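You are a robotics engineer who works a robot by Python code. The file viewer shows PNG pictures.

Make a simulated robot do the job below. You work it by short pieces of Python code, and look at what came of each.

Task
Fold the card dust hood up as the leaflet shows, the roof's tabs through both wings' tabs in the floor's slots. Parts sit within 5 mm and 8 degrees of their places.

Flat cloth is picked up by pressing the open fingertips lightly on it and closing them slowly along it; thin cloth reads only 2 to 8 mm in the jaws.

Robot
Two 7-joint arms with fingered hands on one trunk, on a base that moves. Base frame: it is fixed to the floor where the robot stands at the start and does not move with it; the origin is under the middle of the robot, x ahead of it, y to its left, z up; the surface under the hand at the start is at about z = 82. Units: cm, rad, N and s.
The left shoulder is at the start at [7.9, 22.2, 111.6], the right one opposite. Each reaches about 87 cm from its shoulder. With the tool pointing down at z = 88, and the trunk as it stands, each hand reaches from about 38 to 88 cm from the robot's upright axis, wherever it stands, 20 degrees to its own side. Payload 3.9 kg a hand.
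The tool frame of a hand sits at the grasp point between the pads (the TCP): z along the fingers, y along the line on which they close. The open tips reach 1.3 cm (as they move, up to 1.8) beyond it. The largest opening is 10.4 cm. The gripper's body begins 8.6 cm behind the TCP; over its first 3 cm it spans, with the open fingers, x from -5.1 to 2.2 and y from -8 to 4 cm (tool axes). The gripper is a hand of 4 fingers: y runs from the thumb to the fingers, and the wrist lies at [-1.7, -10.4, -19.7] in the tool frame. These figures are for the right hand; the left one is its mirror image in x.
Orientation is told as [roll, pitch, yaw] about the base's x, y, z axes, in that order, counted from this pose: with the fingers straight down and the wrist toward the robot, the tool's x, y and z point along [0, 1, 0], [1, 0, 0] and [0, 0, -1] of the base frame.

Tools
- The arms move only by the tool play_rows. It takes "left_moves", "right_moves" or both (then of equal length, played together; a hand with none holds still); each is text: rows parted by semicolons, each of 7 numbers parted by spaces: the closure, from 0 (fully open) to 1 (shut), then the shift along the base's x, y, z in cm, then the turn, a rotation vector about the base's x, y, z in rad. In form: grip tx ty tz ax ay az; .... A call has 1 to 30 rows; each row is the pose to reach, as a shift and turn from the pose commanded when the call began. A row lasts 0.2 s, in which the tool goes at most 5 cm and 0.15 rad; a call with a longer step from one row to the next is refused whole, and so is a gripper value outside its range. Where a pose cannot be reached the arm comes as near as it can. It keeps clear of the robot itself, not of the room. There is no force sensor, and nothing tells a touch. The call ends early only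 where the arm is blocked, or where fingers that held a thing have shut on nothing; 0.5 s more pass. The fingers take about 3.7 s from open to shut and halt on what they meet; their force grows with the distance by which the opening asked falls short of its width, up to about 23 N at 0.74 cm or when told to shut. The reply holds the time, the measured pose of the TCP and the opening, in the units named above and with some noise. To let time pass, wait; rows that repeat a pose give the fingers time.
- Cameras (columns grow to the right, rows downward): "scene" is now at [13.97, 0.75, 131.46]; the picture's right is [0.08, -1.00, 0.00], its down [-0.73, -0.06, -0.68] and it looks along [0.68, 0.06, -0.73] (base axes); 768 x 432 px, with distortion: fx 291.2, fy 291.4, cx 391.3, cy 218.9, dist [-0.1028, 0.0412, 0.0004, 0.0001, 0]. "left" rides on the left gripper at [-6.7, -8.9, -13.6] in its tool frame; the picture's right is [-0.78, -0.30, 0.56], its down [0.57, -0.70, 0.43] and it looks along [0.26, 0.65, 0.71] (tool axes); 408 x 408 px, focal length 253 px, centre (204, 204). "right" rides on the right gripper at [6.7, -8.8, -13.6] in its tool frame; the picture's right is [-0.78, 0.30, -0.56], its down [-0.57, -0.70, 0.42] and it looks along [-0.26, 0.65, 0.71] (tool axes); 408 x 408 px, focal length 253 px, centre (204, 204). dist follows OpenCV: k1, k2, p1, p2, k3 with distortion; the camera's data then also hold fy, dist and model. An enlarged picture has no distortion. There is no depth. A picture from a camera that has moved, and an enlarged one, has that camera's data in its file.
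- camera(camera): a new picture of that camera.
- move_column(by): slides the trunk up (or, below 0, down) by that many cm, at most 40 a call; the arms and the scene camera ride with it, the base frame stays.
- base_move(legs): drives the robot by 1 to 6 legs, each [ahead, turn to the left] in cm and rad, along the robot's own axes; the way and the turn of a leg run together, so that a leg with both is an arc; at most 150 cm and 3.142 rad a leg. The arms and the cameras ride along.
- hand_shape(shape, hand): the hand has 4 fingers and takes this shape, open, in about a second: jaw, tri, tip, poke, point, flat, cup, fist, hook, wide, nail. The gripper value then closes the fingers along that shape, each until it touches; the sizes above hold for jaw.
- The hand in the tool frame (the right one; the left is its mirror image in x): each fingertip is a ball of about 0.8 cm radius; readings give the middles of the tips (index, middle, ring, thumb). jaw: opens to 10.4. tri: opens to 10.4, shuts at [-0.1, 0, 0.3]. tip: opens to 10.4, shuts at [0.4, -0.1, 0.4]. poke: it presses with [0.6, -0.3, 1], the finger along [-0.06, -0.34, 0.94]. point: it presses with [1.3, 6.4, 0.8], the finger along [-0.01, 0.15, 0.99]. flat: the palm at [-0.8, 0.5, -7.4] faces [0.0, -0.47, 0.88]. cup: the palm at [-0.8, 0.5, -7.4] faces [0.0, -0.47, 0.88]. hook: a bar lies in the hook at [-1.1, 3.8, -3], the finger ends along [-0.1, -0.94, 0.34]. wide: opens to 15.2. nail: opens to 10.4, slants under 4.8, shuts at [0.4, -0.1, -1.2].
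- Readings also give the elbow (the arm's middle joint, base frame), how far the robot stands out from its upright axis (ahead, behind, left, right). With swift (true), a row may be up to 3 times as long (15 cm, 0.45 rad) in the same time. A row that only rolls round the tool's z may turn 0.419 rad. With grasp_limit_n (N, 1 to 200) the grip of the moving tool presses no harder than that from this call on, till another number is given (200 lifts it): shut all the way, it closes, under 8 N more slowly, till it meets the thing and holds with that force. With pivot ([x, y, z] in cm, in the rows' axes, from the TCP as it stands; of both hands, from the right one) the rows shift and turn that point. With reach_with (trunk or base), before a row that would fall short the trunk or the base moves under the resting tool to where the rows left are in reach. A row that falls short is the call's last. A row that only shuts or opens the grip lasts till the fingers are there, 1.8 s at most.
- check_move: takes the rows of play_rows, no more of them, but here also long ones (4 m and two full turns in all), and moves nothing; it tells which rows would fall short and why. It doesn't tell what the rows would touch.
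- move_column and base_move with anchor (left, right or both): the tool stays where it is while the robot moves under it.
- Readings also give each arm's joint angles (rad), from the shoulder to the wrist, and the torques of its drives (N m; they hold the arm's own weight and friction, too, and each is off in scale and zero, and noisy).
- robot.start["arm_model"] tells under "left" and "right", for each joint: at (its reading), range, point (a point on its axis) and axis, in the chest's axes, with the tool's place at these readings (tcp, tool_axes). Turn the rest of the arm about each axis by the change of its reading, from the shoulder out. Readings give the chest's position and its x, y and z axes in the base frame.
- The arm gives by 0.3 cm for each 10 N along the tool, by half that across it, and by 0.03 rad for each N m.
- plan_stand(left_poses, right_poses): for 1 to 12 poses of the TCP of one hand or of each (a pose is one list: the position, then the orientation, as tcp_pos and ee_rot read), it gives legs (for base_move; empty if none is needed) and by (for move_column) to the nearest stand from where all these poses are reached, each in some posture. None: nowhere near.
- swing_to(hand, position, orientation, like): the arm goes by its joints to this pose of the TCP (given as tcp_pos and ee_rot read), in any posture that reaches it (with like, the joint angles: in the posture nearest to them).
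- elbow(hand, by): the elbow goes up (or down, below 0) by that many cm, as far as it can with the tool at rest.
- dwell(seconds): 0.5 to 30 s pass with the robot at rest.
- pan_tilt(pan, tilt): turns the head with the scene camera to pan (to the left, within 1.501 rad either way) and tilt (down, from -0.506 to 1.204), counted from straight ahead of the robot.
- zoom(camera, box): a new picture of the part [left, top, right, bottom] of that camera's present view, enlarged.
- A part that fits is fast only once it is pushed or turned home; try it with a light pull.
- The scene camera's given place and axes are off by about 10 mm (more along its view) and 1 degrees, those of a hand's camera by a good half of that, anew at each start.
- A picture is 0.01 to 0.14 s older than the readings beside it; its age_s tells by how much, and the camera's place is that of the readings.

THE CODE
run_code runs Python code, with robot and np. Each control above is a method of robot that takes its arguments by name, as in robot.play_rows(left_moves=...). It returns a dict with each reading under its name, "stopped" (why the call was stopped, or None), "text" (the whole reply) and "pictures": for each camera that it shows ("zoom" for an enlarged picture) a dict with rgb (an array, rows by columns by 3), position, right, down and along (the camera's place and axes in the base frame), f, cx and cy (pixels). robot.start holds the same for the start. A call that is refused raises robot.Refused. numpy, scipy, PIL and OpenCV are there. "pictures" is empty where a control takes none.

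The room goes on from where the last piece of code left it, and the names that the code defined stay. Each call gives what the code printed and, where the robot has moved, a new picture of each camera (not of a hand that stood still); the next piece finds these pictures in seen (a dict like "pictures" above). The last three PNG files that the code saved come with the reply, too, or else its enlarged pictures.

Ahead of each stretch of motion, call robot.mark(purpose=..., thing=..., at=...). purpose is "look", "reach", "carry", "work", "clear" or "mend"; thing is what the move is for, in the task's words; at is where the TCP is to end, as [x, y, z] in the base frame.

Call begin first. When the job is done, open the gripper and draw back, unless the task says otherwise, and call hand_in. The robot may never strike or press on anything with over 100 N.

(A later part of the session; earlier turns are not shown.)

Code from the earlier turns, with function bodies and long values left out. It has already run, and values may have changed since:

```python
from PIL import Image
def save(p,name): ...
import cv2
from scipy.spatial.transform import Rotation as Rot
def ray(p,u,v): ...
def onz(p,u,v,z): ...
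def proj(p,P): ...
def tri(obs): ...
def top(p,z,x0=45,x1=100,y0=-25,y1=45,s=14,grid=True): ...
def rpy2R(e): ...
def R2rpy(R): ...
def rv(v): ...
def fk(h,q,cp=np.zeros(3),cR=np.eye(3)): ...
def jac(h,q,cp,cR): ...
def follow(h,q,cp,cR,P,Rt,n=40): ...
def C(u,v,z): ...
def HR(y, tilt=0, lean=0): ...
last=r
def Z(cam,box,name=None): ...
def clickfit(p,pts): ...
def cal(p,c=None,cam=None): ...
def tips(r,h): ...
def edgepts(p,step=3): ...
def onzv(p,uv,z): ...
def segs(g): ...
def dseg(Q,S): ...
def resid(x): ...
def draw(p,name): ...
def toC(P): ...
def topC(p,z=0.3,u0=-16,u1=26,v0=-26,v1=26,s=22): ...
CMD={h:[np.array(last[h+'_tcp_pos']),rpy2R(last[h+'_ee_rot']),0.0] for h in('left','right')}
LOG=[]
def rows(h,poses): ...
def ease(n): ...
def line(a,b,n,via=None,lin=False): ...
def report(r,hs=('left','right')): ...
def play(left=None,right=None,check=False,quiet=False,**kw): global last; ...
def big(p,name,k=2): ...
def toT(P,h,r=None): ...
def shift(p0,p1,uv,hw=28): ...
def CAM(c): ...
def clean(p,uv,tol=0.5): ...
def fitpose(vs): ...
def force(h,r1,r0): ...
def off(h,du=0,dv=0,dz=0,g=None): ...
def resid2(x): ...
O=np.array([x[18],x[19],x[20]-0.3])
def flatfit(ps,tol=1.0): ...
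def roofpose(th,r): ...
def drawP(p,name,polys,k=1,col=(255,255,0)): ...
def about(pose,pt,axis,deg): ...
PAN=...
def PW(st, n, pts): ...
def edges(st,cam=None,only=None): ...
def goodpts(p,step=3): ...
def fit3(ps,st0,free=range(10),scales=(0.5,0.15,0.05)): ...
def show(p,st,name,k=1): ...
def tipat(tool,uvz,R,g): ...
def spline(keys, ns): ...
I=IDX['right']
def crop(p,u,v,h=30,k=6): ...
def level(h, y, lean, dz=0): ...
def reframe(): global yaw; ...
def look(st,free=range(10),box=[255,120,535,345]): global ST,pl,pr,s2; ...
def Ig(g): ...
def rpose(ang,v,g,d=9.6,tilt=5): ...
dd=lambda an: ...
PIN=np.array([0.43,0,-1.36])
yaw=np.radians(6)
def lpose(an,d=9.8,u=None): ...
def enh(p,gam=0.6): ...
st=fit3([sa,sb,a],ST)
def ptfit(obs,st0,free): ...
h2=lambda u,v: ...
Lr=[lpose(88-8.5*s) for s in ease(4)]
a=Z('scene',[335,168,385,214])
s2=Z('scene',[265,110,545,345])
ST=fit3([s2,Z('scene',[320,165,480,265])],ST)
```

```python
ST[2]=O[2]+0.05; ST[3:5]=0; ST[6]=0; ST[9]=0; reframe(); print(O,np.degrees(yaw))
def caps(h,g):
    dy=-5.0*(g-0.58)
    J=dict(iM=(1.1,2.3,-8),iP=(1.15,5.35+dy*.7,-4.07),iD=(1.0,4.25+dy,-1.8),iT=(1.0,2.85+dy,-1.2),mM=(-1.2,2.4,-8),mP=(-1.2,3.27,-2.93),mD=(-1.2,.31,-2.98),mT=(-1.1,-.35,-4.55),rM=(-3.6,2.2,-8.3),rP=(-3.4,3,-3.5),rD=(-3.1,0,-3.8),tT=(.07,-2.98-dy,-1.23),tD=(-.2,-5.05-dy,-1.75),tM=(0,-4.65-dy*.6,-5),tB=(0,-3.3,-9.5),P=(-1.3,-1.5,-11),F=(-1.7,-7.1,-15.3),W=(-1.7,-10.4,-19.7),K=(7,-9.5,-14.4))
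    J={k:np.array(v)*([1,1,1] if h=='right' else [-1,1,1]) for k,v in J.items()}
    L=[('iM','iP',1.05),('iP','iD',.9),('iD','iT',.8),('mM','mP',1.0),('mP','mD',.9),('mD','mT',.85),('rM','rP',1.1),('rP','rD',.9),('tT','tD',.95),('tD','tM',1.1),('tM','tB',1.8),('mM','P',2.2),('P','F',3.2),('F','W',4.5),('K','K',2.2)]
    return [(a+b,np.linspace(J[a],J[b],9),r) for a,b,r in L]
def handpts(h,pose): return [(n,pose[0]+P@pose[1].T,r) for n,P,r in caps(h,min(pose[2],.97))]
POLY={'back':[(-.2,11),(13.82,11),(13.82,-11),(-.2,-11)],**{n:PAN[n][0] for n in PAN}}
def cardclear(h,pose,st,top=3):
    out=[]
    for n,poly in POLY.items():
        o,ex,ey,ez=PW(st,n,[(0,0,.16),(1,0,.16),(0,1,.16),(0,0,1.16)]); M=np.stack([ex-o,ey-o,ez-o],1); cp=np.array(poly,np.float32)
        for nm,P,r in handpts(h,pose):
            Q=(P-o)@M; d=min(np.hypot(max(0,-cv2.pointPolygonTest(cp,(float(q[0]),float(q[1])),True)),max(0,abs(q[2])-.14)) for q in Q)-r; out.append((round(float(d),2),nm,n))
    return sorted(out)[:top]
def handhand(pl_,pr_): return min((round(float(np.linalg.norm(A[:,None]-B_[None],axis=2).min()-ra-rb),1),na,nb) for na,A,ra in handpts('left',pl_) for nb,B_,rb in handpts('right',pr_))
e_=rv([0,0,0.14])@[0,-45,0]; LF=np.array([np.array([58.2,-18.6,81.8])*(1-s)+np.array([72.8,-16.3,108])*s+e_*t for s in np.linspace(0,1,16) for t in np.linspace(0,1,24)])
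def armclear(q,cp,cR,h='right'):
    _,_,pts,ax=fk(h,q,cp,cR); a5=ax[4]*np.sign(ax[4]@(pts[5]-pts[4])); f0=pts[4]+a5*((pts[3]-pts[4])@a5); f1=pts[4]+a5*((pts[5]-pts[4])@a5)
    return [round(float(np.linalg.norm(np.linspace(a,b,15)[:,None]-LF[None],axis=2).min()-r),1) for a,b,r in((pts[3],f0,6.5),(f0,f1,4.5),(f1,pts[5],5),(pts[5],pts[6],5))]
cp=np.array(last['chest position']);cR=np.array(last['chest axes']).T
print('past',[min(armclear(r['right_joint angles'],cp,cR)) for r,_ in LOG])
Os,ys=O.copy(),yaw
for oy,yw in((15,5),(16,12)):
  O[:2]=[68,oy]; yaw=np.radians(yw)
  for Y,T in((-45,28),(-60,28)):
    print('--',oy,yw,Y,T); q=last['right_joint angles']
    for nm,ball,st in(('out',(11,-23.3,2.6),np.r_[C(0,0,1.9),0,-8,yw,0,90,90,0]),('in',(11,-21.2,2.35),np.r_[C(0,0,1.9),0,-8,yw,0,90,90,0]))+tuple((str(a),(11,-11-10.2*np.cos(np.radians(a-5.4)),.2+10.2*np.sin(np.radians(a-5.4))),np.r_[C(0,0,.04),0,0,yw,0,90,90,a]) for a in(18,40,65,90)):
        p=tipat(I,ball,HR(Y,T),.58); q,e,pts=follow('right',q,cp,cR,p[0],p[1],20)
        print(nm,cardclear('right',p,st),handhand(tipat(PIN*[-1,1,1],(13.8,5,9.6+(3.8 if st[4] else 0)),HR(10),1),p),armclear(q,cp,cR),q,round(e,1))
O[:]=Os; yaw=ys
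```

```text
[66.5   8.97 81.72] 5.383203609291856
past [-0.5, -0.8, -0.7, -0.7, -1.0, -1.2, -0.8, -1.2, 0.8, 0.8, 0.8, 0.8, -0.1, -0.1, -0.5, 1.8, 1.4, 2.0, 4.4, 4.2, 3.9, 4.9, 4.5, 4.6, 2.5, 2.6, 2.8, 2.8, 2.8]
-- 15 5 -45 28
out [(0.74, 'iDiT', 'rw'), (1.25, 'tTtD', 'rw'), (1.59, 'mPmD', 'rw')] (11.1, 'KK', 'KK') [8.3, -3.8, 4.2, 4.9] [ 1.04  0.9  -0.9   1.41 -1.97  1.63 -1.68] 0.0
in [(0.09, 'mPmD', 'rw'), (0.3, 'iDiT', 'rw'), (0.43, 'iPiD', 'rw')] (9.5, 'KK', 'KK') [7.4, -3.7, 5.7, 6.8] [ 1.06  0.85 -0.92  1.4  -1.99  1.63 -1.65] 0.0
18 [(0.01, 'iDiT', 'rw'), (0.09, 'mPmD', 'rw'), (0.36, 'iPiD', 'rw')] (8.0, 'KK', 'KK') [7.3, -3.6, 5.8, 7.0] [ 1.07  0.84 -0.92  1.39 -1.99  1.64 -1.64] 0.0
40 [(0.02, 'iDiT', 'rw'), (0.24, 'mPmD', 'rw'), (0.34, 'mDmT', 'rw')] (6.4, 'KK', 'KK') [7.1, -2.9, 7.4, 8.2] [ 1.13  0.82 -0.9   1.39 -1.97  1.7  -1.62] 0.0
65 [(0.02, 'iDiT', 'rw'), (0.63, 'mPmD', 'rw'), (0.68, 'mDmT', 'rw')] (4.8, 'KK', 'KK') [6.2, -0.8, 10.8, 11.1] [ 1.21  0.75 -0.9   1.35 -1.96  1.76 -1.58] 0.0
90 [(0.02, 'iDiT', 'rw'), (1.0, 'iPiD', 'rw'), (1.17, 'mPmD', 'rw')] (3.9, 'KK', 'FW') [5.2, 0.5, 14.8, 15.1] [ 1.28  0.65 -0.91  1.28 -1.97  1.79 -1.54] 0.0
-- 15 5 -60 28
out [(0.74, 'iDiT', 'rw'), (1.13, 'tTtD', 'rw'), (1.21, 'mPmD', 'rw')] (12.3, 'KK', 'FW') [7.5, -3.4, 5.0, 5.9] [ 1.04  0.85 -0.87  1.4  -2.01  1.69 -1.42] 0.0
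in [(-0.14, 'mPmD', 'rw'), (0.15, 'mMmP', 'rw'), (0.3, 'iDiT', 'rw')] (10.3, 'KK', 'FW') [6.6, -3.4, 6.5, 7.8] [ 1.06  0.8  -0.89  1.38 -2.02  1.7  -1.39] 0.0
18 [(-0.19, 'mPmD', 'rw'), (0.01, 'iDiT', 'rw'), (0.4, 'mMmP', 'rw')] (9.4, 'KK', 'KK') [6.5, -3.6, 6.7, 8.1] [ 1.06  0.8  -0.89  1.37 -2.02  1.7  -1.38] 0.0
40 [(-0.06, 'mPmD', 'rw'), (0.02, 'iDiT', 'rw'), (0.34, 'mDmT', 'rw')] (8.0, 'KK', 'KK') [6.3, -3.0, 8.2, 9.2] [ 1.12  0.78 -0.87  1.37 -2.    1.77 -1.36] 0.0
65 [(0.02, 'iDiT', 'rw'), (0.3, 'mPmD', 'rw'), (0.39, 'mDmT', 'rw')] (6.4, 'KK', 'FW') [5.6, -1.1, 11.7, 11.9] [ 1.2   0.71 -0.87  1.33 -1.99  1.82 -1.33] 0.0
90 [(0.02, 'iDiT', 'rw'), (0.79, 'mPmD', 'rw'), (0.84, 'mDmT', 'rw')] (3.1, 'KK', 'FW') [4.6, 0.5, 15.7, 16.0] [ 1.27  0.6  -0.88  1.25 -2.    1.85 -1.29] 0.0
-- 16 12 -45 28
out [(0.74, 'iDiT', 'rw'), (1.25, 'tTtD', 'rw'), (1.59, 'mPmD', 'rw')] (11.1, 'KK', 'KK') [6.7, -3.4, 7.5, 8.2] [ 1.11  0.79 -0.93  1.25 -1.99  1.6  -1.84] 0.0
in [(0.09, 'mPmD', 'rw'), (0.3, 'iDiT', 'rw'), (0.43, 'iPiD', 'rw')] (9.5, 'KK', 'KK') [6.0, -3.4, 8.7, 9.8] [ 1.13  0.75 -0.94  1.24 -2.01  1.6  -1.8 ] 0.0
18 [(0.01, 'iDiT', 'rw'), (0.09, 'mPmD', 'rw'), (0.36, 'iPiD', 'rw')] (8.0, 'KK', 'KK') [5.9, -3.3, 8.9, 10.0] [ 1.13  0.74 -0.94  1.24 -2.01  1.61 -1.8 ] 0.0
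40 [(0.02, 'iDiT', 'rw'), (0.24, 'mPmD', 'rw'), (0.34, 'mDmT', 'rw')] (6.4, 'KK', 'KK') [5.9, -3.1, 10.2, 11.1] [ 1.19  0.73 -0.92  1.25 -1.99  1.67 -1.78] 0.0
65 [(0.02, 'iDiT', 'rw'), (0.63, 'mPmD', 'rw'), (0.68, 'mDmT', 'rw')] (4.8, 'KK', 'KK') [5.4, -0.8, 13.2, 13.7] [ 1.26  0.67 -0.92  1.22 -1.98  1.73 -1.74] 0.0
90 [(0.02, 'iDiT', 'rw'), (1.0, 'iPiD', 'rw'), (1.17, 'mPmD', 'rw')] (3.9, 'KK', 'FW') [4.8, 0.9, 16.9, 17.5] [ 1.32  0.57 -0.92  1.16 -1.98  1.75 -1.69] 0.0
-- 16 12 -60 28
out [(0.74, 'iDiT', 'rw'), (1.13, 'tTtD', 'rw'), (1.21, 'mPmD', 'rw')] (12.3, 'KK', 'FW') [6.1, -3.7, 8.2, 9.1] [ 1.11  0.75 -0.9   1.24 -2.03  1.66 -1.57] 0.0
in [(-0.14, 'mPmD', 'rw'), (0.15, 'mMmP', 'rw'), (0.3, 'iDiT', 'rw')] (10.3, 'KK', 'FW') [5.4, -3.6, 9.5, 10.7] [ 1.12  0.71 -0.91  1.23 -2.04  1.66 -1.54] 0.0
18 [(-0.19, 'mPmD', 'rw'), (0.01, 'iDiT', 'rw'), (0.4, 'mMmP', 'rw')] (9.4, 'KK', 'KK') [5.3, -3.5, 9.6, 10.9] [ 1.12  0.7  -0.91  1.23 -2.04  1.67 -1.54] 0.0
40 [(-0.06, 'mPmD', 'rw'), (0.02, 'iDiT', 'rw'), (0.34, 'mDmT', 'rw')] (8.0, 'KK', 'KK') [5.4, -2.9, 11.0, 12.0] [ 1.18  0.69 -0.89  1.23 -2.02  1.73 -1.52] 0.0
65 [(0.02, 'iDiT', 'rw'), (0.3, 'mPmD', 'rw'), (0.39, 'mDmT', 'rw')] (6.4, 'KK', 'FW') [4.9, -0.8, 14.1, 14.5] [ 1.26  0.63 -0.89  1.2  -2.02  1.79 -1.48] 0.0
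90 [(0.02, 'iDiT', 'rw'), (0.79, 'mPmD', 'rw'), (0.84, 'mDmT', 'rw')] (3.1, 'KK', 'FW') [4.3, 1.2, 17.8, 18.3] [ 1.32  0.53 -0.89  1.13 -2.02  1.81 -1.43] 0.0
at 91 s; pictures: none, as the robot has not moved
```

```python
im0=np.array(Image.open('pics/023_scene.png').convert('RGB')); S=CAM('scene')
print('leaflet',shift({'rgb':im0},S,(590,300),22),'foot',shift({'rgb':im0},S,(535,246),14),'jig',shift({'rgb':im0},S,(240,275),22),'board',shift({'rgb':im0},S,(530,212),14),'spool',shift({'rgb':im0},S,(235,216),16))
Os,ys=O.copy(),yaw
for dz in (10,16):
  for oy,yw,lift in((15,5,0),(15,5,3)):
    O[:2]=[66.5,oy]; yaw=np.radians(yw); print('--',dz,oy,yw,lift); q=last['right_joint angles']; ql=last['left_joint angles']; c2=cp+[0,0,dz]
    for nm,ball in(('out',(11,-23.3,2.6+lift)),('in',(11,-21.2,2.35+lift)))+tuple((str(a),(11,-11-10.2*np.cos(np.radians(a-5.4)),.2+10.2*np.sin(np.radians(a-5.4)))) for a in(40,65,90)):
        p=tipat(I,ball,HR(-45,28),.58); q,e,pts=follow('right',q,c2,cR,p[0],p[1],20); print(nm,armclear(q,c2,cR),q,round(e,1),pts[3])
    p=tipat(PIN*[-1,1,1],(13.8,5,9),HR(10),1); ql,e,pts=follow('left',ql,c2,cR,p[0],p[1]); print('left',ql,e,pts[3])
O[:]=Os; yaw=ys
Z('scene',[400,60,768,270],'a.png')
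_,_,pts,ax=fk('right',last['right_joint angles'],cp,cR); print(pts[3:], np.linalg.norm(pts[3:]-S['position'],axis=1))
```

```text
leaflet [ 1.6  -4.2   0.99] foot [ 3.4  -2.4   0.99] jig [0.4  0.   0.98] board [0.   0.2  0.96] spool [0.4 0.2 1. ]
-- 10 15 5 0
out [12.3, -3.6, 3.2, 4.4] [ 0.92  0.84 -0.98  1.38 -2.07  1.46 -1.65] 0.0 [ 53.63 -33.28 112.23]
in [11.4, -4.0, 4.8, 6.4] [ 0.94  0.79 -0.99  1.36 -2.08  1.47 -1.62] 0.0 [ 54.24 -31.86 111.87]
40 [11.1, -0.8, 6.7, 7.8] [ 0.99  0.78 -0.98  1.39 -2.06  1.54 -1.59] 0.0 [ 55.07 -31.16 113.09]
65 [10.1, 1.7, 10.3, 10.8] [ 1.06  0.72 -0.97  1.38 -2.05  1.61 -1.54] 0.0 [ 56.26 -29.07 114.02]
90 [8.9, 3.3, 14.5, 14.9] [ 1.12  0.62 -0.98  1.32 -2.06  1.65 -1.5 ] 0.0 [ 57.35 -25.78 114.42]
left [ 0.67  0.67 -0.86  1.74  0.37 -1.35  1.14] 8.352760578160961e-05 [ 40.78  40.46 104.84]
-- 10 15 5 3
out [12.7, -1.2, 3.6, 4.2] [ 0.95  0.87 -0.96  1.42 -2.04  1.51 -1.64] 0.0 [ 53.83 -33.74 113.39]
in [11.7, -1.5, 5.1, 6.2] [ 0.97  0.82 -0.97  1.4  -2.05  1.52 -1.61] 0.0 [ 54.48 -32.33 113.04]
40 [11.1, -0.8, 6.7, 7.8] [ 0.99  0.78 -0.98  1.39 -2.06  1.54 -1.59] 0.0 [ 55.08 -31.16 113.1 ]
65 [10.1, 1.7, 10.3, 10.8] [ 1.06  0.72 -0.97  1.38 -2.05  1.61 -1.54] 0.0 [ 56.26 -29.07 114.03]
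90 [8.9, 3.3, 14.5, 14.9] [ 1.12  0.62 -0.98  1.32 -2.06  1.65 -1.5 ] 0.0 [ 57.36 -25.78 114.43]
left [ 0.67  0.67 -0.86  1.74  0.37 -1.35  1.14] 8.352760578160961e-05 [ 40.78  40.46 104.84]
-- 16 15 5 0
out [14.4, -2.6, 3.1, 4.4] [ 0.87  0.77 -1.02  1.27 -2.12  1.35 -1.67] 0.0 [ 53.24 -31.93 115.87]
in [13.5, -3.0, 4.6, 6.4] [ 0.89  0.72 -1.03  1.24 -2.14  1.36 -1.65] 0.0 [ 53.76 -30.49 115.52]
40 [13.3, 0.3, 6.6, 7.8] [ 0.93  0.72 -1.02  1.3  -2.12  1.43 -1.61] 0.0 [ 54.52 -30.15 116.73]
65 [12.4, 3.2, 10.3, 10.8] [ 1.    0.67 -1.01  1.31 -2.11  1.51 -1.56] 0.0 [ 55.61 -28.33 117.61]
90 [11.2, 5.0, 14.4, 14.9] [ 1.05  0.57 -1.02  1.25 -2.12  1.54 -1.51] 0.0 [ 56.61 -25.17 117.93]
left [ 0.58  0.57 -0.85  1.62  0.24 -1.25  1.1 ] 9.433057075239923e-05 [ 39.19  38.29 107.69]
-- 16 15 5 3
out [14.8, -0.2, 3.6, 4.2] [ 0.89  0.81 -1.    1.33 -2.1   1.4  -1.66] 0.0 [ 53.44 -32.68 117.05]
in [14.0, -0.5, 5.0, 6.2] [ 0.91  0.76 -1.02  1.31 -2.11  1.41 -1.63] 0.0 [ 54.   -31.25 116.69]
40 [13.3, 0.3, 6.6, 7.8] [ 0.93  0.72 -1.02  1.3  -2.12  1.43 -1.61] 0.0 [ 54.53 -30.15 116.75]
65 [12.4, 3.2, 10.3, 10.8] [ 1.    0.67 -1.01  1.31 -2.11  1.5  -1.56] 0.0 [ 55.61 -28.34 117.62]
90 [11.2, 5.0, 14.4, 14.9] [ 1.05  0.57 -1.02  1.25 -2.12  1.54 -1.51] 0.0 [ 56.61 -25.17 117.94]
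left [ 0.58  0.57 -0.85  1.62  0.24 -1.25  1.1 ] 9.433057075239923e-05 [ 39.19  38.29 107.69]
[[ 58.33 -26.31 109.61]
 [ 65.19 -17.38 110.51]
 [ 69.47   6.21 109.7 ]
 [ 72.81   5.96 105.33]] [45.44 44.44 43.28 48.39]
at 91 s; pictures: a.png
```

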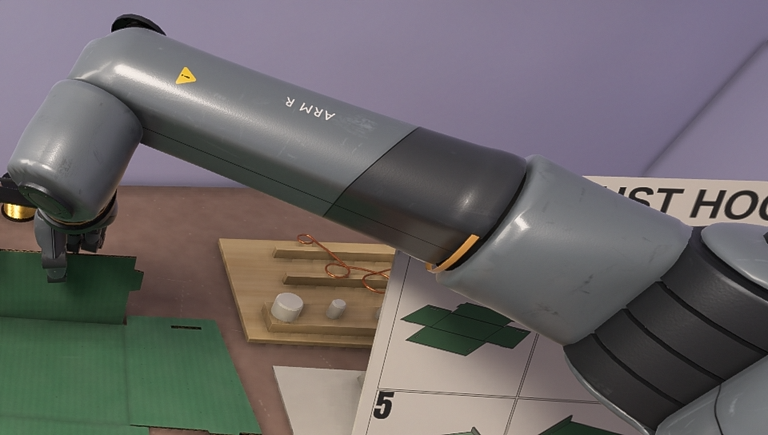

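```python
LF=LF+[0.8,-0.3,0]
Os,ys=O.copy(),yaw
def swivel(h,q,cp,cR,dz):
    q=np.array(q,float); P,R,pts,_=fk(h,q,cp,cR); z0=pts[3][2]
    for i in range(200):
        p,R_,pts,J=jac(h,q,cp,cR)
        if pts[3][2]>=z0+dz: break
        n=np.linalg.svd(J)[2][-1]; n*=np.sign(fk(h,q+n*1e-3,cp,cR)[2][3][2]-pts[3][2]); q,_,_=follow(h,q+0.02*n,cp,cR,P,R,2)
    return q
for back,dz,el in((0,0,8),(0,10,6),(6,0,0),(6,8,0),(9,0,0),(9,8,0),(9,0,5),(9,8,4)):
  for oy,uu,Y in((15.5,11,-45),(15.5,8,-45)):
    O[:2]=[66.5,oy]; yaw=np.radians(5); q=last['right_joint angles']; c2=cp+[0,0,dz]-back*cR[:,0]
    q,_,_=follow('right',q,c2,cR,C(12,-10,12),HR(-30,10),20)
    if el: q=swivel('right',q,c2,cR,el)
    out=[]
    for ball in((uu,-23.3-(11-uu)*.144,4.6),(uu,-21.2,4.3),(uu,-19.4,6),(uu,-12,10.3)):
        p=tipat(I,ball,HR(Y,26),.58); q,e,pts=follow('right',q,c2,cR,p[0],p[1],15); out.append((min(armclear(q,c2,cR)),round(float(e),1),round(float(q[3]),2),round(float(q[5]),2)))
    print(back,dz,el,'u',uu,out)
O[:]=Os; yaw=ys
```

```text
0 0 8 u 11 [(-1.0, 0.0, 1.5, 1.4), (-1.0, 0.0, 1.48, 1.41), (0.8, 0.0, 1.47, 1.45), (5.5, 0.0, 1.35, 1.55)]
0 0 8 u 8 [(-1.0, 0.0, 1.64, 1.4), (-0.3, 0.0, 1.61, 1.41), (1.3, 0.0, 1.6, 1.45), (6.2, 0.0, 1.48, 1.55)]
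0 10 6 u 11 [(-0.3, 0.0, 1.41, 1.31), (-0.1, 0.0, 1.39, 1.32), (1.8, 0.0, 1.39, 1.36), (6.8, 0.0, 1.31, 1.46)]
0 10 6 u 8 [(-0.4, 0.0, 1.55, 1.3), (0.3, 0.0, 1.52, 1.32), (2.1, 0.0, 1.52, 1.36), (7.2, 0.0, 1.44, 1.47)]
6 0 0 u 11 [(-3.0, 0.0, 1.21, 1.65), (-1.8, 0.0, 1.19, 1.65), (-0.3, 0.0, 1.17, 1.69), (5.0, 0.0, 1.04, 1.76)]
6 0 0 u 8 [(-2.0, 0.0, 1.37, 1.67), (-0.7, 0.0, 1.35, 1.68), (0.8, 0.0, 1.33, 1.71), (5.5, 0.0, 1.2, 1.8)]
6 8 0 u 11 [(-2.1, 0.0, 1.15, 1.51), (-1.0, 0.0, 1.12, 1.51), (0.6, 0.0, 1.12, 1.55), (6.4, 0.0, 1.01, 1.63)]
6 8 0 u 8 [(-1.5, 0.0, 1.31, 1.53), (-0.2, 0.0, 1.28, 1.54), (1.6, 0.0, 1.28, 1.58), (6.7, 0.0, 1.18, 1.67)]
9 0 0 u 11 [(-2.4, 0.0, 1.04, 1.62), (-1.0, 0.0, 1.01, 1.62), (0.6, 0.0, 0.99, 1.65), (6.8, 0.0, 0.84, 1.71)]
9 0 0 u 8 [(-1.7, 0.0, 1.22, 1.65), (-0.1, 0.0, 1.19, 1.66), (1.5, 0.0, 1.17, 1.69), (7.0, 0.0, 1.03, 1.76)]
9 8 0 u 11 [(-1.6, 0.0, 0.96, 1.48), (-0.4, 0.0, 0.93, 1.48), (1.5, 0.0, 0.92, 1.52), (7.9, 0.0, 0.81, 1.59)]
9 8 0 u 8 [(-1.2, 0.0, 1.15, 1.51), (0.4, 0.0, 1.12, 1.52), (2.1, 0.0, 1.11, 1.55), (8.1, 0.0, 1.01, 1.63)]
9 0 5 u 11 [(-1.3, 0.0, 1.02, 1.4), (-0.3, 0.0, 0.99, 1.41), (1.7, 0.0, 0.97, 1.44), (8.2, 0.0, 0.82, 1.53)]
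9 0 5 u 8 [(-1.0, 0.0, 1.2, 1.4), (0.5, 0.0, 1.17, 1.41), (2.4, 0.0, 1.16, 1.44), (8.6, 0.0, 1.02, 1.53)]
9 8 4 u 11 [(-0.7, 0.0, 0.94, 1.32), (0.2, 0.0, 0.91, 1.32), (2.4, 0.0, 0.9, 1.36), (9.0, 0.0, 0.78, 1.44)]
9 8 4 u 8 [(-0.6, 0.0, 1.13, 1.32), (0.9, 0.0, 1.1, 1.33), (2.8, 0.0, 1.1, 1.36), (9.3, 0.0, 0.99, 1.46)]
at 91 s; pictures: none, as the robot has not moved
```

```python
AX=np.array([-0.9934,0.115,0]); AP=np.array([13.8,11.14,0.02])
def rolled(rho,rw=0,dv=0):
    Rm=rv(AX*np.radians(rho)); return np.r_[C(*(AP+Rm@(np.array([0,0,.03])-AP)+[0,dv,0])),Rot.from_matrix(rv([0,0,yaw])@Rm).as_euler('xyz',degrees=True),0,90,90,rw]
def ballat(st,u,s,gap=0): return PW(st,'rw',[(u,-(23.59-0.144*u-s),0.02-0.8-gap)])[0]
for dz,rho,dv,Y,T in((0,28,0,-65,14),(0,28,2.5,-65,14),(8,28,2.5,-65,14),(0,34,2.5,-65,8),(0,34,0,-65,8),(0,34,2.5,-80,12)):
    q=last['right_joint angles']; c2=cp+[0,0,dz]; print('--',dz,rho,dv,Y,T)
    for r_,w_,s_,gp in((rho,0,-1.4,.2),(rho,0,.7,.1),(rho*.6,28,.7,0),(rho*.25,52,.7,0),(0,75,.7,0),(0,90,.7,0)):
        st=rolled(r_,w_,dv); Bw=ballat(st,11,s_,gp); p=[Bw-HR(Y,T)@I,HR(Y,T),.58]; q,e,pts=follow('right',q,c2,cR,p[0],p[1],15)
        print(toC(Bw),cardclear('right',p,st,2),min(armclear(q,c2,cR)),q,round(e,1))
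```

```text
-- 0 28 0 -65 14
[ 11.41 -19.83  15.43] [(0.71, 'mPmD', 'rw'), (0.76, 'mDmT', 'rw')] 5.2 [ 1.24  0.93 -0.85  1.55 -2.06  1.99 -1.28] 0.0
[ 11.39 -17.93  14.53] [(-0.58, 'mPmD', 'rw'), (0.07, 'rPrD', 'rw')] 4.3 [ 1.24  0.88 -0.87  1.54 -2.07  1.99 -1.25] 0.0
[ 11.29 -17.99  13.21] [(-0.42, 'mPmD', 'rw'), (-0.01, 'iDiT', 'rw')] 3.4 [ 1.22  0.88 -0.87  1.55 -2.08  1.98 -1.24] 0.0
[ 11.13 -16.93  11.25] [(-0.25, 'mPmD', 'rw'), (-0.0, 'iDiT', 'rw')] 2.1 [ 1.2   0.85 -0.89  1.54 -2.1   1.95 -1.21] 0.0
[ 11.   -14.58   9.9 ] [(-0.0, 'iDiT', 'rw'), (0.03, 'mPmD', 'rw')] 1.7 [ 1.21  0.78 -0.92  1.52 -2.13  1.95 -1.18] 0.0
[ 11.   -11.94  10.5 ] [(0.0, 'iDiT', 'rw'), (0.27, 'mPmD', 'rw')] 2.4 [ 1.25  0.71 -0.93  1.47 -2.13  1.97 -1.15] 0.0
-- 0 28 2.5 -65 14
[ 11.41 -17.33  15.43] [(0.71, 'mPmD', 'rw'), (0.76, 'mDmT', 'rw')] 4.8 [ 1.26  0.86 -0.86  1.52 -2.07  2.01 -1.25] 0.3
[ 11.39 -15.43  14.53] [(-0.58, 'mPmD', 'rw'), (0.07, 'rPrD', 'rw')] 4.2 [ 1.27  0.81 -0.88  1.5  -2.08  2.01 -1.22] 0.0
[ 11.29 -15.49  13.21] [(-0.42, 'mPmD', 'rw'), (-0.01, 'iDiT', 'rw')] 3.4 [ 1.25  0.81 -0.89  1.51 -2.09  1.99 -1.21] 0.0
[ 11.13 -14.43  11.25] [(-0.25, 'mPmD', 'rw'), (-0.0, 'iDiT', 'rw')] 2.4 [ 1.23  0.78 -0.91  1.51 -2.11  1.97 -1.18] 0.0
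[ 11.   -12.08   9.9 ] [(-0.0, 'iDiT', 'rw'), (0.03, 'mPmD', 'rw')] 2.1 [ 1.24  0.71 -0.94  1.47 -2.13  1.96 -1.15] 0.0
[11.   -9.44 10.5 ] [(0.0, 'iDiT', 'rw'), (0.27, 'mPmD', 'rw')] 2.9 [ 1.28  0.64 -0.94  1.42 -2.14  1.98 -1.13] 0.0
-- 8 28 2.5 -65 14
[ 11.41 -17.33  15.43] [(0.71, 'mPmD', 'rw'), (0.76, 'mDmT', 'rw')] 6.5 [ 1.14  0.84 -0.92  1.54 -2.15  1.89 -1.21] 0.0
[ 11.39 -15.43  14.53] [(-0.58, 'mPmD', 'rw'), (0.07, 'rPrD', 'rw')] 5.8 [ 1.15  0.78 -0.93  1.51 -2.17  1.89 -1.18] 0.0
[ 11.29 -15.49  13.21] [(-0.42, 'mPmD', 'rw'), (-0.01, 'iDiT', 'rw')] 5.0 [ 1.13  0.78 -0.94  1.51 -2.18  1.87 -1.18] 0.0
[ 11.13 -14.43  11.25] [(-0.25, 'mPmD', 'rw'), (-0.0, 'iDiT', 'rw')] 3.9 [ 1.12  0.74 -0.97  1.49 -2.2   1.85 -1.16] 0.0
[ 11.   -12.08   9.9 ] [(-0.0, 'iDiT', 'rw'), (0.03, 'mPmD', 'rw')] 3.6 [ 1.12  0.67 -0.99  1.45 -2.23  1.84 -1.13] 0.0
[11.   -9.44 10.5 ] [(0.0, 'iDiT', 'rw'), (0.27, 'mPmD', 'rw')] 4.5 [ 1.16  0.6  -0.99  1.4  -2.23  1.86 -1.11] 0.0
-- 0 34 2.5 -65 8
[ 11.62 -15.56  18.59] [(0.56, 'mPmD', 'rw'), (0.61, 'mDmT', 'rw')] 7.4 [ 1.4   0.82 -0.96  1.49 -2.08  2.01 -1.22] 2.6
[ 11.58 -13.76  17.5 ] [(-0.72, 'mPmD', 'rw'), (-0.19, 'rPrD', 'rw')] 7.4 [ 1.46  0.79 -1.05  1.46 -2.02  2.01 -1.16] 0.4
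[ 11.4  -14.61  15.02] [(-0.57, 'mPmD', 'rw'), (-0.02, 'rPrD', 'rw')] 5.9 [ 1.41  0.81 -1.07  1.49 -2.03  1.98 -1.14] 0.0
[ 11.17 -14.13  11.99] [(-0.41, 'mPmD', 'rw'), (-0.0, 'iDiT', 'rw')] 4.2 [ 1.37  0.79 -1.1   1.5  -2.06  1.94 -1.11] 0.0
[ 11.   -12.08   9.9 ] [(-0.18, 'mPmD', 'rw'), (-0.01, 'mDmT', 'rw')] 3.5 [ 1.36  0.72 -1.12  1.47 -2.08  1.93 -1.07] 0.0
[11.   -9.44 10.5 ] [(0.0, 'iDiT', 'rw'), (0.06, 'mPmD', 'rw')] 4.3 [ 1.39  0.65 -1.12  1.41 -2.08  1.95 -1.06] 0.0
-- 0 34 0 -65 8
[ 11.62 -18.06  18.59] [(0.56, 'mPmD', 'rw'), (0.61, 'mDmT', 'rw')] 7.5 [ 1.37  0.88 -0.93  1.53 -2.08  2.01 -1.25] 2.2
[ 11.58 -16.26  17.5 ] [(-0.72, 'mPmD', 'rw'), (-0.19, 'rPrD', 'rw')] 7.2 [ 1.42  0.86 -1.02  1.5  -2.03  2.01 -1.2 ] 0.3
[ 11.4  -17.11  15.02] [(-0.57, 'mPmD', 'rw'), (-0.02, 'rPrD', 'rw')] 5.7 [ 1.37  0.88 -1.04  1.54 -2.05  1.98 -1.18] 0.0
[ 11.17 -16.63  11.99] [(-0.41, 'mPmD', 'rw'), (-0.0, 'iDiT', 'rw')] 3.8 [ 1.33  0.86 -1.06  1.55 -2.07  1.94 -1.15] 0.0
[ 11.   -14.58   9.9 ] [(-0.18, 'mPmD', 'rw'), (-0.01, 'mDmT', 'rw')] 2.9 [ 1.32  0.79 -1.09  1.52 -2.1   1.92 -1.11] 0.0
[ 11.   -11.94  10.5 ] [(0.0, 'iDiT', 'rw'), (0.06, 'mPmD', 'rw')] 3.6 [ 1.35  0.72 -1.09  1.47 -2.1   1.95 -1.09] 0.0
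-- 0 34 2.5 -80 12
[ 11.62 -15.56  18.59] [(0.65, 'mPmD', 'rw'), (0.76, 'mDmT', 'rw')] 7.2 [ 1.45  0.78 -1.    1.35 -1.97  2.01 -0.99] 3.5
[ 11.58 -13.76  17.5 ] [(-0.72, 'mPmD', 'rw'), (-0.36, 'rPrD', 'rw')] 7.5 [ 1.52  0.76 -1.13  1.32 -1.88  2.01 -0.94] 0.5
[ 11.4  -14.61  15.02] [(-0.55, 'mPmD', 'rw'), (-0.18, 'rPrD', 'rw')] 5.9 [ 1.47  0.78 -1.14  1.36 -1.89  1.98 -0.93] 0.0
[ 11.17 -14.13  11.99] [(-0.4, 'mPmD', 'rw'), (-0.0, 'iDiT', 'rw')] 4.1 [ 1.43  0.76 -1.16  1.37 -1.91  1.94 -0.9 ] 0.0
[ 11.   -12.08   9.9 ] [(-0.15, 'mPmD', 'rw'), (-0.0, 'iDiT', 'rw')] 3.3 [ 1.42  0.69 -1.18  1.34 -1.93  1.92 -0.86] 0.0
[11.   -9.44 10.5 ] [(0.0, 'iDiT', 'rw'), (0.1, 'mPmD', 'rw')] 4.3 [ 1.45  0.62 -1.18  1.27 -1.93  1.94 -0.85] 0.0
at 91 s; pictures: none, as the robot has not moved
```

```python
for Y,T,Ln in((-45,20,0),(-45,20,10),(-45,16,20),(-60,18,20),(-60,14,28),(-35,20,10),(-50,22,15)):
    q=last['right_joint angles']; c2=cp+[0,0,8]; out=[];ac=[];j6=[]
    for r_,w_,s_,gp in((28,0,-1.4,.2),(28,0,.8,.1),(17,28,.8,0),(7,52,.8,0),(0,75,.8,0),(0,90,.8,0)):
        st=rolled(r_,w_,1.5); Bw=ballat(st,11,s_,gp); R_=HR(Y,T,-Ln); p=[Bw-R_@I,R_,.58]; q,e,pts=follow('right',q,c2,cR,p[0],p[1],15)
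        out.append([c for c in cardclear('right',p,st,3) if c[1]!='iDiT' or c[2]!='rw'][0]); ac.append(min(armclear(q,c2,cR))); j6.append(round(float(q[5]),2))
    print(Y,T,Ln,out[1:],'\n   ',ac,j6,round(e,1),handhand(tipat(PIN*[-1,1,1],(11,12.5,10.2),HR(-80,-5),1),p))
```

```text
-45 20 0 [(-0.23, 'mPmD', 'rw'), (-0.05, 'mPmD', 'rw'), (0.19, 'mPmD', 'rw'), (0.49, 'mPmD', 'rw'), (0.83, 'mPmD', 'rw')] 
    [5.9, 6.3, 5.3, 3.7, 3.0, 3.8] [1.71, 1.71, 1.69, 1.67, 1.66, 1.69] 0.0 (11.6, 'mMP', 'KK')
-45 20 10 [(0.03, 'mPmD', 'rw'), (0.22, 'mPmD', 'rw'), (0.42, 'mPmD', 'rw'), (0.71, 'mPmD', 'rw'), (0.97, 'iPiD', 'rw')] 
    [7.1, 6.2, 5.3, 3.8, 3.2, 4.1] [1.86, 1.86, 1.84, 1.81, 1.8, 1.83] 0.0 (9.0, 'mMP', 'KK')
-45 16 20 [(0.16, 'mPmD', 'rw'), (0.31, 'mPmD', 'rw'), (0.48, 'mPmD', 'rw'), (0.76, 'mPmD', 'rw'), (0.92, 'iPiD', 'rw')] 
    [6.9, 6.3, 5.4, 4.2, 4.0, 5.1] [1.99, 1.98, 1.97, 1.94, 1.93, 1.95] 0.0 (5.7, 'mMP', 'KK')
-60 18 20 [(0.08, 'mPmD', 'rw'), (0.25, 'mPmD', 'rw'), (0.42, 'mPmD', 'rw'), (0.71, 'mPmD', 'rw'), (0.95, 'mPmD', 'rw')] 
    [6.3, 6.2, 5.3, 4.1, 3.8, 5.0] [2.01, 2.01, 1.99, 1.97, 1.95, 1.96] 0.0 (7.7, 'mMP', 'KK')
-60 14 28 [(0.22, 'mPmD', 'rw'), (0.36, 'mPmD', 'rw'), (0.51, 'mPmD', 'rw'), (0.76, 'mPmD', 'rw'), (1.0, 'mPmD', 'rw')] 
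    [7.1, 7.8, 7.0, 6.0, 6.2, 7.8] [2.01, 2.01, 2.01, 1.98, 1.97, 1.98] 0.0 (5.5, 'mMP', 'KK')
-35 20 10 [(0.13, 'iPiD', 'rw'), (0.35, 'iPiD', 'rw'), (0.55, 'iPiD', 'rw'), (0.71, 'iPiD', 'rw'), (0.76, 'iPiD', 'rw')] 
    [7.4, 6.6, 5.6, 4.1, 3.4, 4.2] [1.8, 1.8, 1.78, 1.75, 1.75, 1.77] 0.0 (9.3, 'mMP', 'KK')
-50 22 15 [(0.13, 'mPmD', 'rw'), (0.32, 'mPmD', 'rw'), (0.53, 'mPmD', 'rw'), (0.82, 'mPmD', 'rw'), (1.06, 'iPiD', 'rw')] 
    [6.6, 5.8, 4.9, 3.5, 2.9, 3.9] [1.95, 1.95, 1.93, 1.9, 1.89, 1.9] 0.0 (8.5, 'mMP', 'KK')
at 91 s; pictures: none, as the robot has not moved
```

```python
PINL=PIN*[-1,1,1]
tL=tipat(PINL,(11.2,10.9,10.35),HR(-80,-7),0.86)
Lr=line(CMD['left'],tL,7)+[[tL[0],tL[1],1.0]]
print([cardclear('left',p,ST,1) for p in Lr])
robot.mark(purpose='reach',thing='left wing of the card dust hood',at=tL[0].tolist())
play(Lr,grasp_limit_n=20)
if last['left_width']<0.7:
    t=off('right',dz=0.75)
    robot.mark(purpose='clear',thing='roof of the card dust hood',at=(t[0]+[0,0,8]).tolist())
    play(right=line(CMD['right'],t,2)+[[t[0],t[1],0.58]])
    r=robot.move_column(by=8,anchor='left'); last=r; print(r['text'][:200]); CMD['right'][0]=CMD['right'][0]+[0,0,8]; report(r)
    look(ST,[0,1,5,7,8],box=[275,130,555,360])
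```

```text
[[(0.88, 'tTtD', 'lw')], [(0.8, 'mPmD', 'lw')], [(0.64, 'mPmD', 'lw')], [(0.46, 'mPmD', 'lw')], [(0.3, 'mPmD', 'lw')], [(0.18, 'mPmD', 'lw')], [(0.14, 'mPmD', 'lw')], [(0.01, 'iDiT', 'lw')]]
t 94.4 stopped None chest [18.54, 1.04, 111.47]
left tcpC [11.59 10.76  9.02] err [-0.06 -0.05  0.02] rerr [ 0.04 -0.11  0.2 ] w 0.02 g 1.0
   idxC [10.98 10.39 10.25] thC [11.41 11.86 10.18] tool [[-0.66, 0.4, -1.19], [1.12, -0.29, -5.18], [3.03, -0.76, -6.01], [0.02, -0.96, -1.29]]
   q [0.883, 0.904, -0.627, 1.63, 1.74, -1.264, -0.731] tau [17.19, 6.37, 8.96, 2.56, -0.27, 0.74, 0.15] elb [42.13, 45.32, 103.34]
t 96.5 stopped None chest [18.59, 1.13, 111.55]
right tcpC [13.2  -2.95  8.47] err [-0.11  0.07  0.13] rerr [ 0.16 -0.19  0.08] w 4.38 g 0.58
   idxC [16.21 -2.5   9.67] thC [10.22 -2.44  9.79] tool [[0.99, 2.88, -1.19], [-1.11, -0.43, -4.57], [-2.97, -0.68, -5.43], [-0.03, -3.02, -1.33]]
   q [1.293, 0.703, -1.061, 1.538, -2.316, 1.485, -1.881] tau [24.49, 5.0, 8.89, 1.99, -0.08, -0.01, 0.17] elb [58.35, -25.99, 109.64]
time_s: 98.4
left_tcp_pos: [77.08, 20.86, 90.72]
left_ee_rot: [-0.001, -0.12, -1.3]
left_width: 0.02
left_shape: nail
left_fingertips: [[-0.66, 0.4, -1.19], [1.12, -0.23, -5.67], [3.01, -0.47, -6.38],
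t 98.4 stopped None chest [18.57, 1.2, 119.18]
left tcpC [11.65 10.85  9.  ] err [-0.    0.03 -0.  ] rerr [0.1  0.09 0.13] w 0.02 g 1.0
   idxC [11.05 10.48 10.23] thC [11.48 11.94 10.16] tool [[-0.66, 0.4, -1.19], [1.12, -0.23, -5.67], [3.01, -0.47, -6.38], [0.02, -0.96, -1.29]]
   q [0.801, 0.85, -0.691, 1.567, 1.689, -1.169, -0.838] tau [15.68, 6.09, 7.96, 3.45, -0.18, 0.37, 0.21] elb [41.67, 44.29, 108.65]
right tcpC [13.36 -2.95 16.33] err [ 0.05  0.07 -0.01] rerr [ 0.17 -0.07  0.08] w 4.38 g 0.58
   idxC [16.37 -2.5  17.52] thC [10.39 -2.43 17.65] tool [[0.99, 2.88, -1.19], [-1.05, -0.25, -4.6], [-2.97, -0.68, -5.43], [-0.03, -3.02, -1.33]]
   q [1.293, 0.703, -1.061, 1.538, -2.314, 1.485, -1.881] tau [26.29, 5.59, 9.68, 2.0, 0.09, -0.02, 0.11] elb [58.35, -26.02, 117.31]
origin [0.05 0.15 0.05] rpy [ 0.    0.   -0.77] floor,roof,lw,rw [ 0.   91.31 89.97  0.  ] med 0.045
at 98 s; pictures: scene, right, left, a.png, b.png, c.png
```

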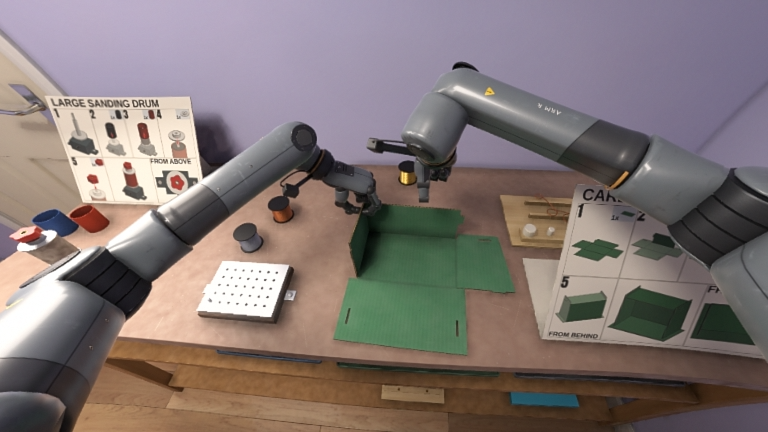

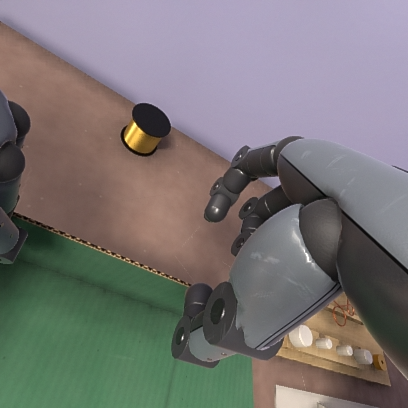

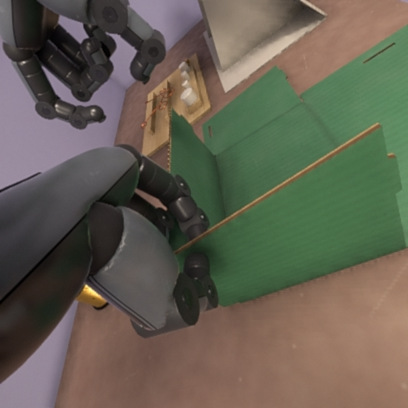

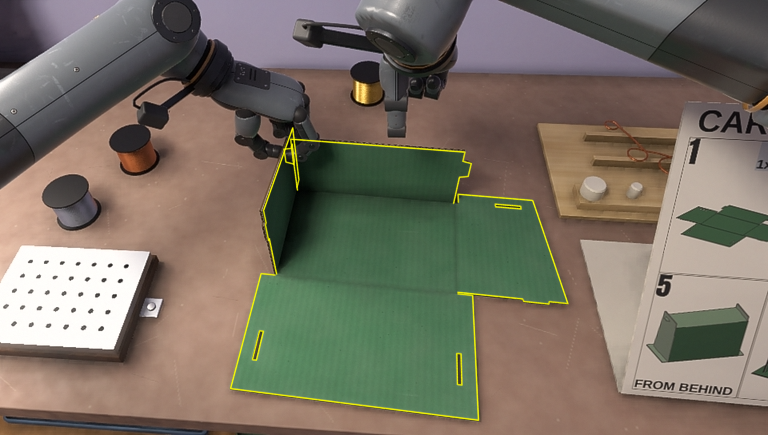

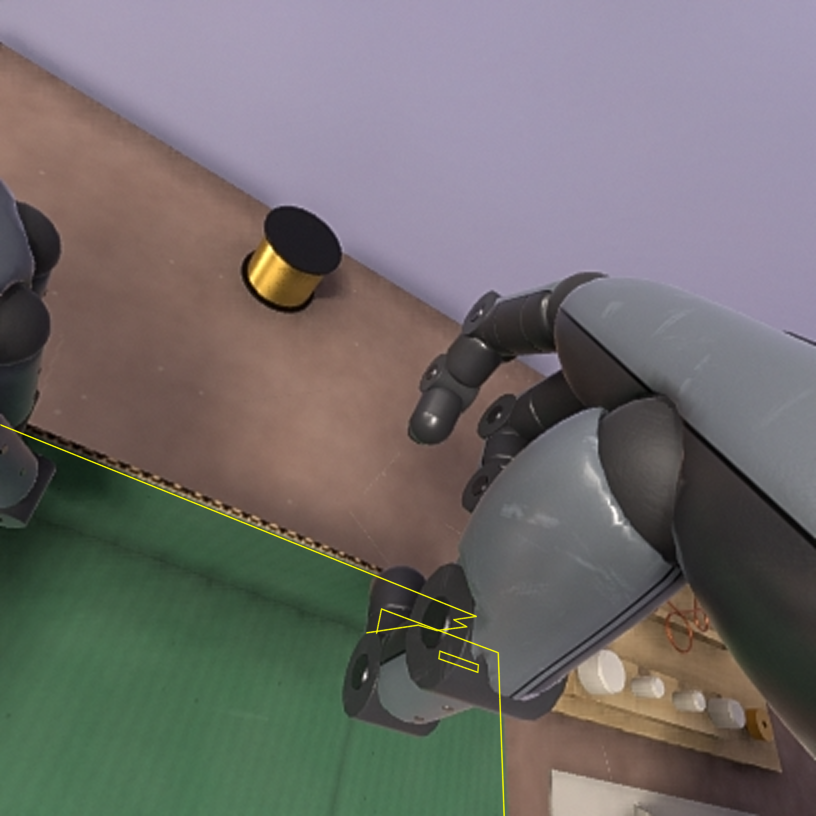

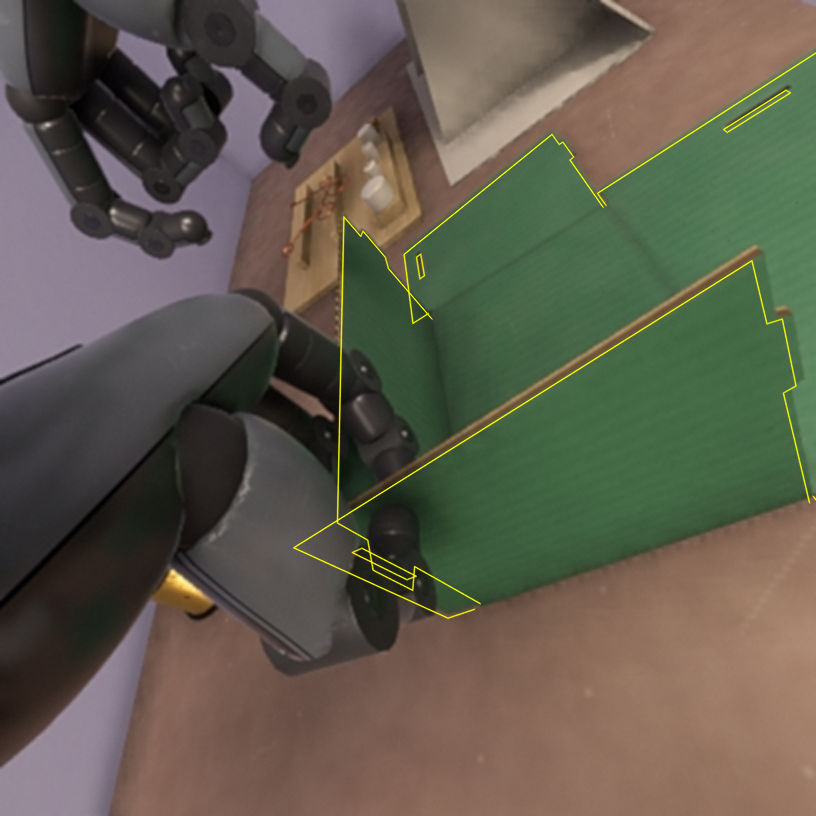

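```python
ST[7:9]=90.5; reframe(); LP=list(CMD['left']); RW=HR(-42,21,-13)
def movest(st,pose0,pose1):
    D=pose1[1]@pose0[1].T; s=st.copy(); s[:3]=pose1[0]+D@(st[:3]-pose0[0]); s[3:6]=Rot.from_matrix(D@Rot.from_euler('xyz',st[3:6],degrees=True).as_matrix()).as_euler('xyz',degrees=True); return s
Lr=[LP]*2
for s in ease(12):
    p=about(LP,AP,AX,28*s); p[0]=p[0]+rv([0,0,yaw])@[1.0*s**2,2.2*s**2,-0.12*min(1,5*s)]; Lr.append(p)
stE=movest(ST,LP,Lr[-1]); hv=ballat(stE,11,-2.2,-3.2); print(toC(hv))
Rr=line(CMD['right'],[hv-RW@I,RW,.58],11); Rr+=[Rr[-1]]*3
print([cardclear('right',p,movest(ST,LP,l),1)[0] for p,l in zip(Rr,Lr)])
if play(Lr,Rr,check=True):
    robot.mark(purpose='reach',thing='right wing of the card dust hood',at=Rr[-1][0].tolist())
    play(Lr,Rr); cp=np.array(last['chest position']); print(armclear(last['right_joint angles'],cp,cR))
    look(stE,box=[255,110,555,360]); print('expected',toC(stE[:3]),stE[3:6]-[0,0,np.degrees(yaw)])
```

```text
[ 12.61 -16.74  18.7 ]
[(6.76, 'iDiT', 'roof'), (6.78, 'iDiT', 'roof'), (6.66, 'iDiT', 'roof'), (6.24, 'iDiT', 'roof'), (5.46, 'iDiT', 'roof'), (4.65, 'iDiT', 'roof'), (5.2, 'iDiT', 'roof'), (6.62, 'iDiT', 'roof'), (8.22, 'iDiT', 'roof'), (6.09, 'iPiD', 'rw'), (4.47, 'iDiT', 'rw'), (3.19, 'iDiT', 'rw'), (2.47, 'iDiT', 'rw'), (2.25, 'iDiT', 'rw')]
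every row is in reach
left fingertips at the last pose, as now bent (base frame): [[77.4, 27.5, 91.2], [78.9, 31.0, 94.3], [80.6, 32.0, 94.4], [77.7, 28.8, 90.4]]
right fingertips at the last pose, as now bent (base frame): [[80.6, -6.6, 100.4], [78.5, -6.3, 105.0], [77.5, -7.6, 106.3], [75.9, -3.6, 102.7]]
t 102.4 stopped None chest [18.58, 1.22, 119.14]
left tcpC [13.02 17.15  8.22] err [ 0.07 -0.12  0.11] rerr [ 0.09 -0.07  0.12] w 0.02 g 1.0
   idxC [12.49 17.4   9.51] thC [12.88 18.66  8.75] tool [[-0.66, 0.4, -1.19], [1.12, -0.23, -5.67], [3.03, -0.43, -6.36], [0.02, -0.96, -1.29]]
   q [0.742, 0.724, -0.401, 1.033, 2.101, -1.424, -1.312] tau [17.53, 6.83, 6.67, 4.61, 0.77, 0.1, 0.18] elb [42.02, 42.44, 106.15]
right tcpC [  9.64 -15.29  18.86] err [-0.01  0.12  0.02] rerr [0.06 0.2  0.07] w 4.38 g 0.58
   idxC [ 12.61 -16.64  18.7 ] thC [  8.23 -13.36  21.14] tool [[0.99, 2.88, -1.19], [-1.05, -0.25, -4.6], [-2.97, -0.68, -5.43], [-0.03, -3.02, -1.33]]
   q [1.405, 0.86, -1.164, 1.323, -1.862, 1.843, -1.7] tau [26.07, 5.8, 8.34, 0.51, 0.61, 0.27, 0.22] elb [57.65, -29.25, 121.62]
[14.3, 10.6, 16.2, 11.9]
origin [0.75 2.68 0.11] rpy [ 0.69  0.24 -2.51] floor,roof,lw,rw [ 0.21 64.03 60.3   0.87] med 0.022
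expected [1.17 3.69 5.87] [-27.84   3.09  -0.77]
at 102 s; pictures: scene, right, left, a.png, b.png, c.png
```

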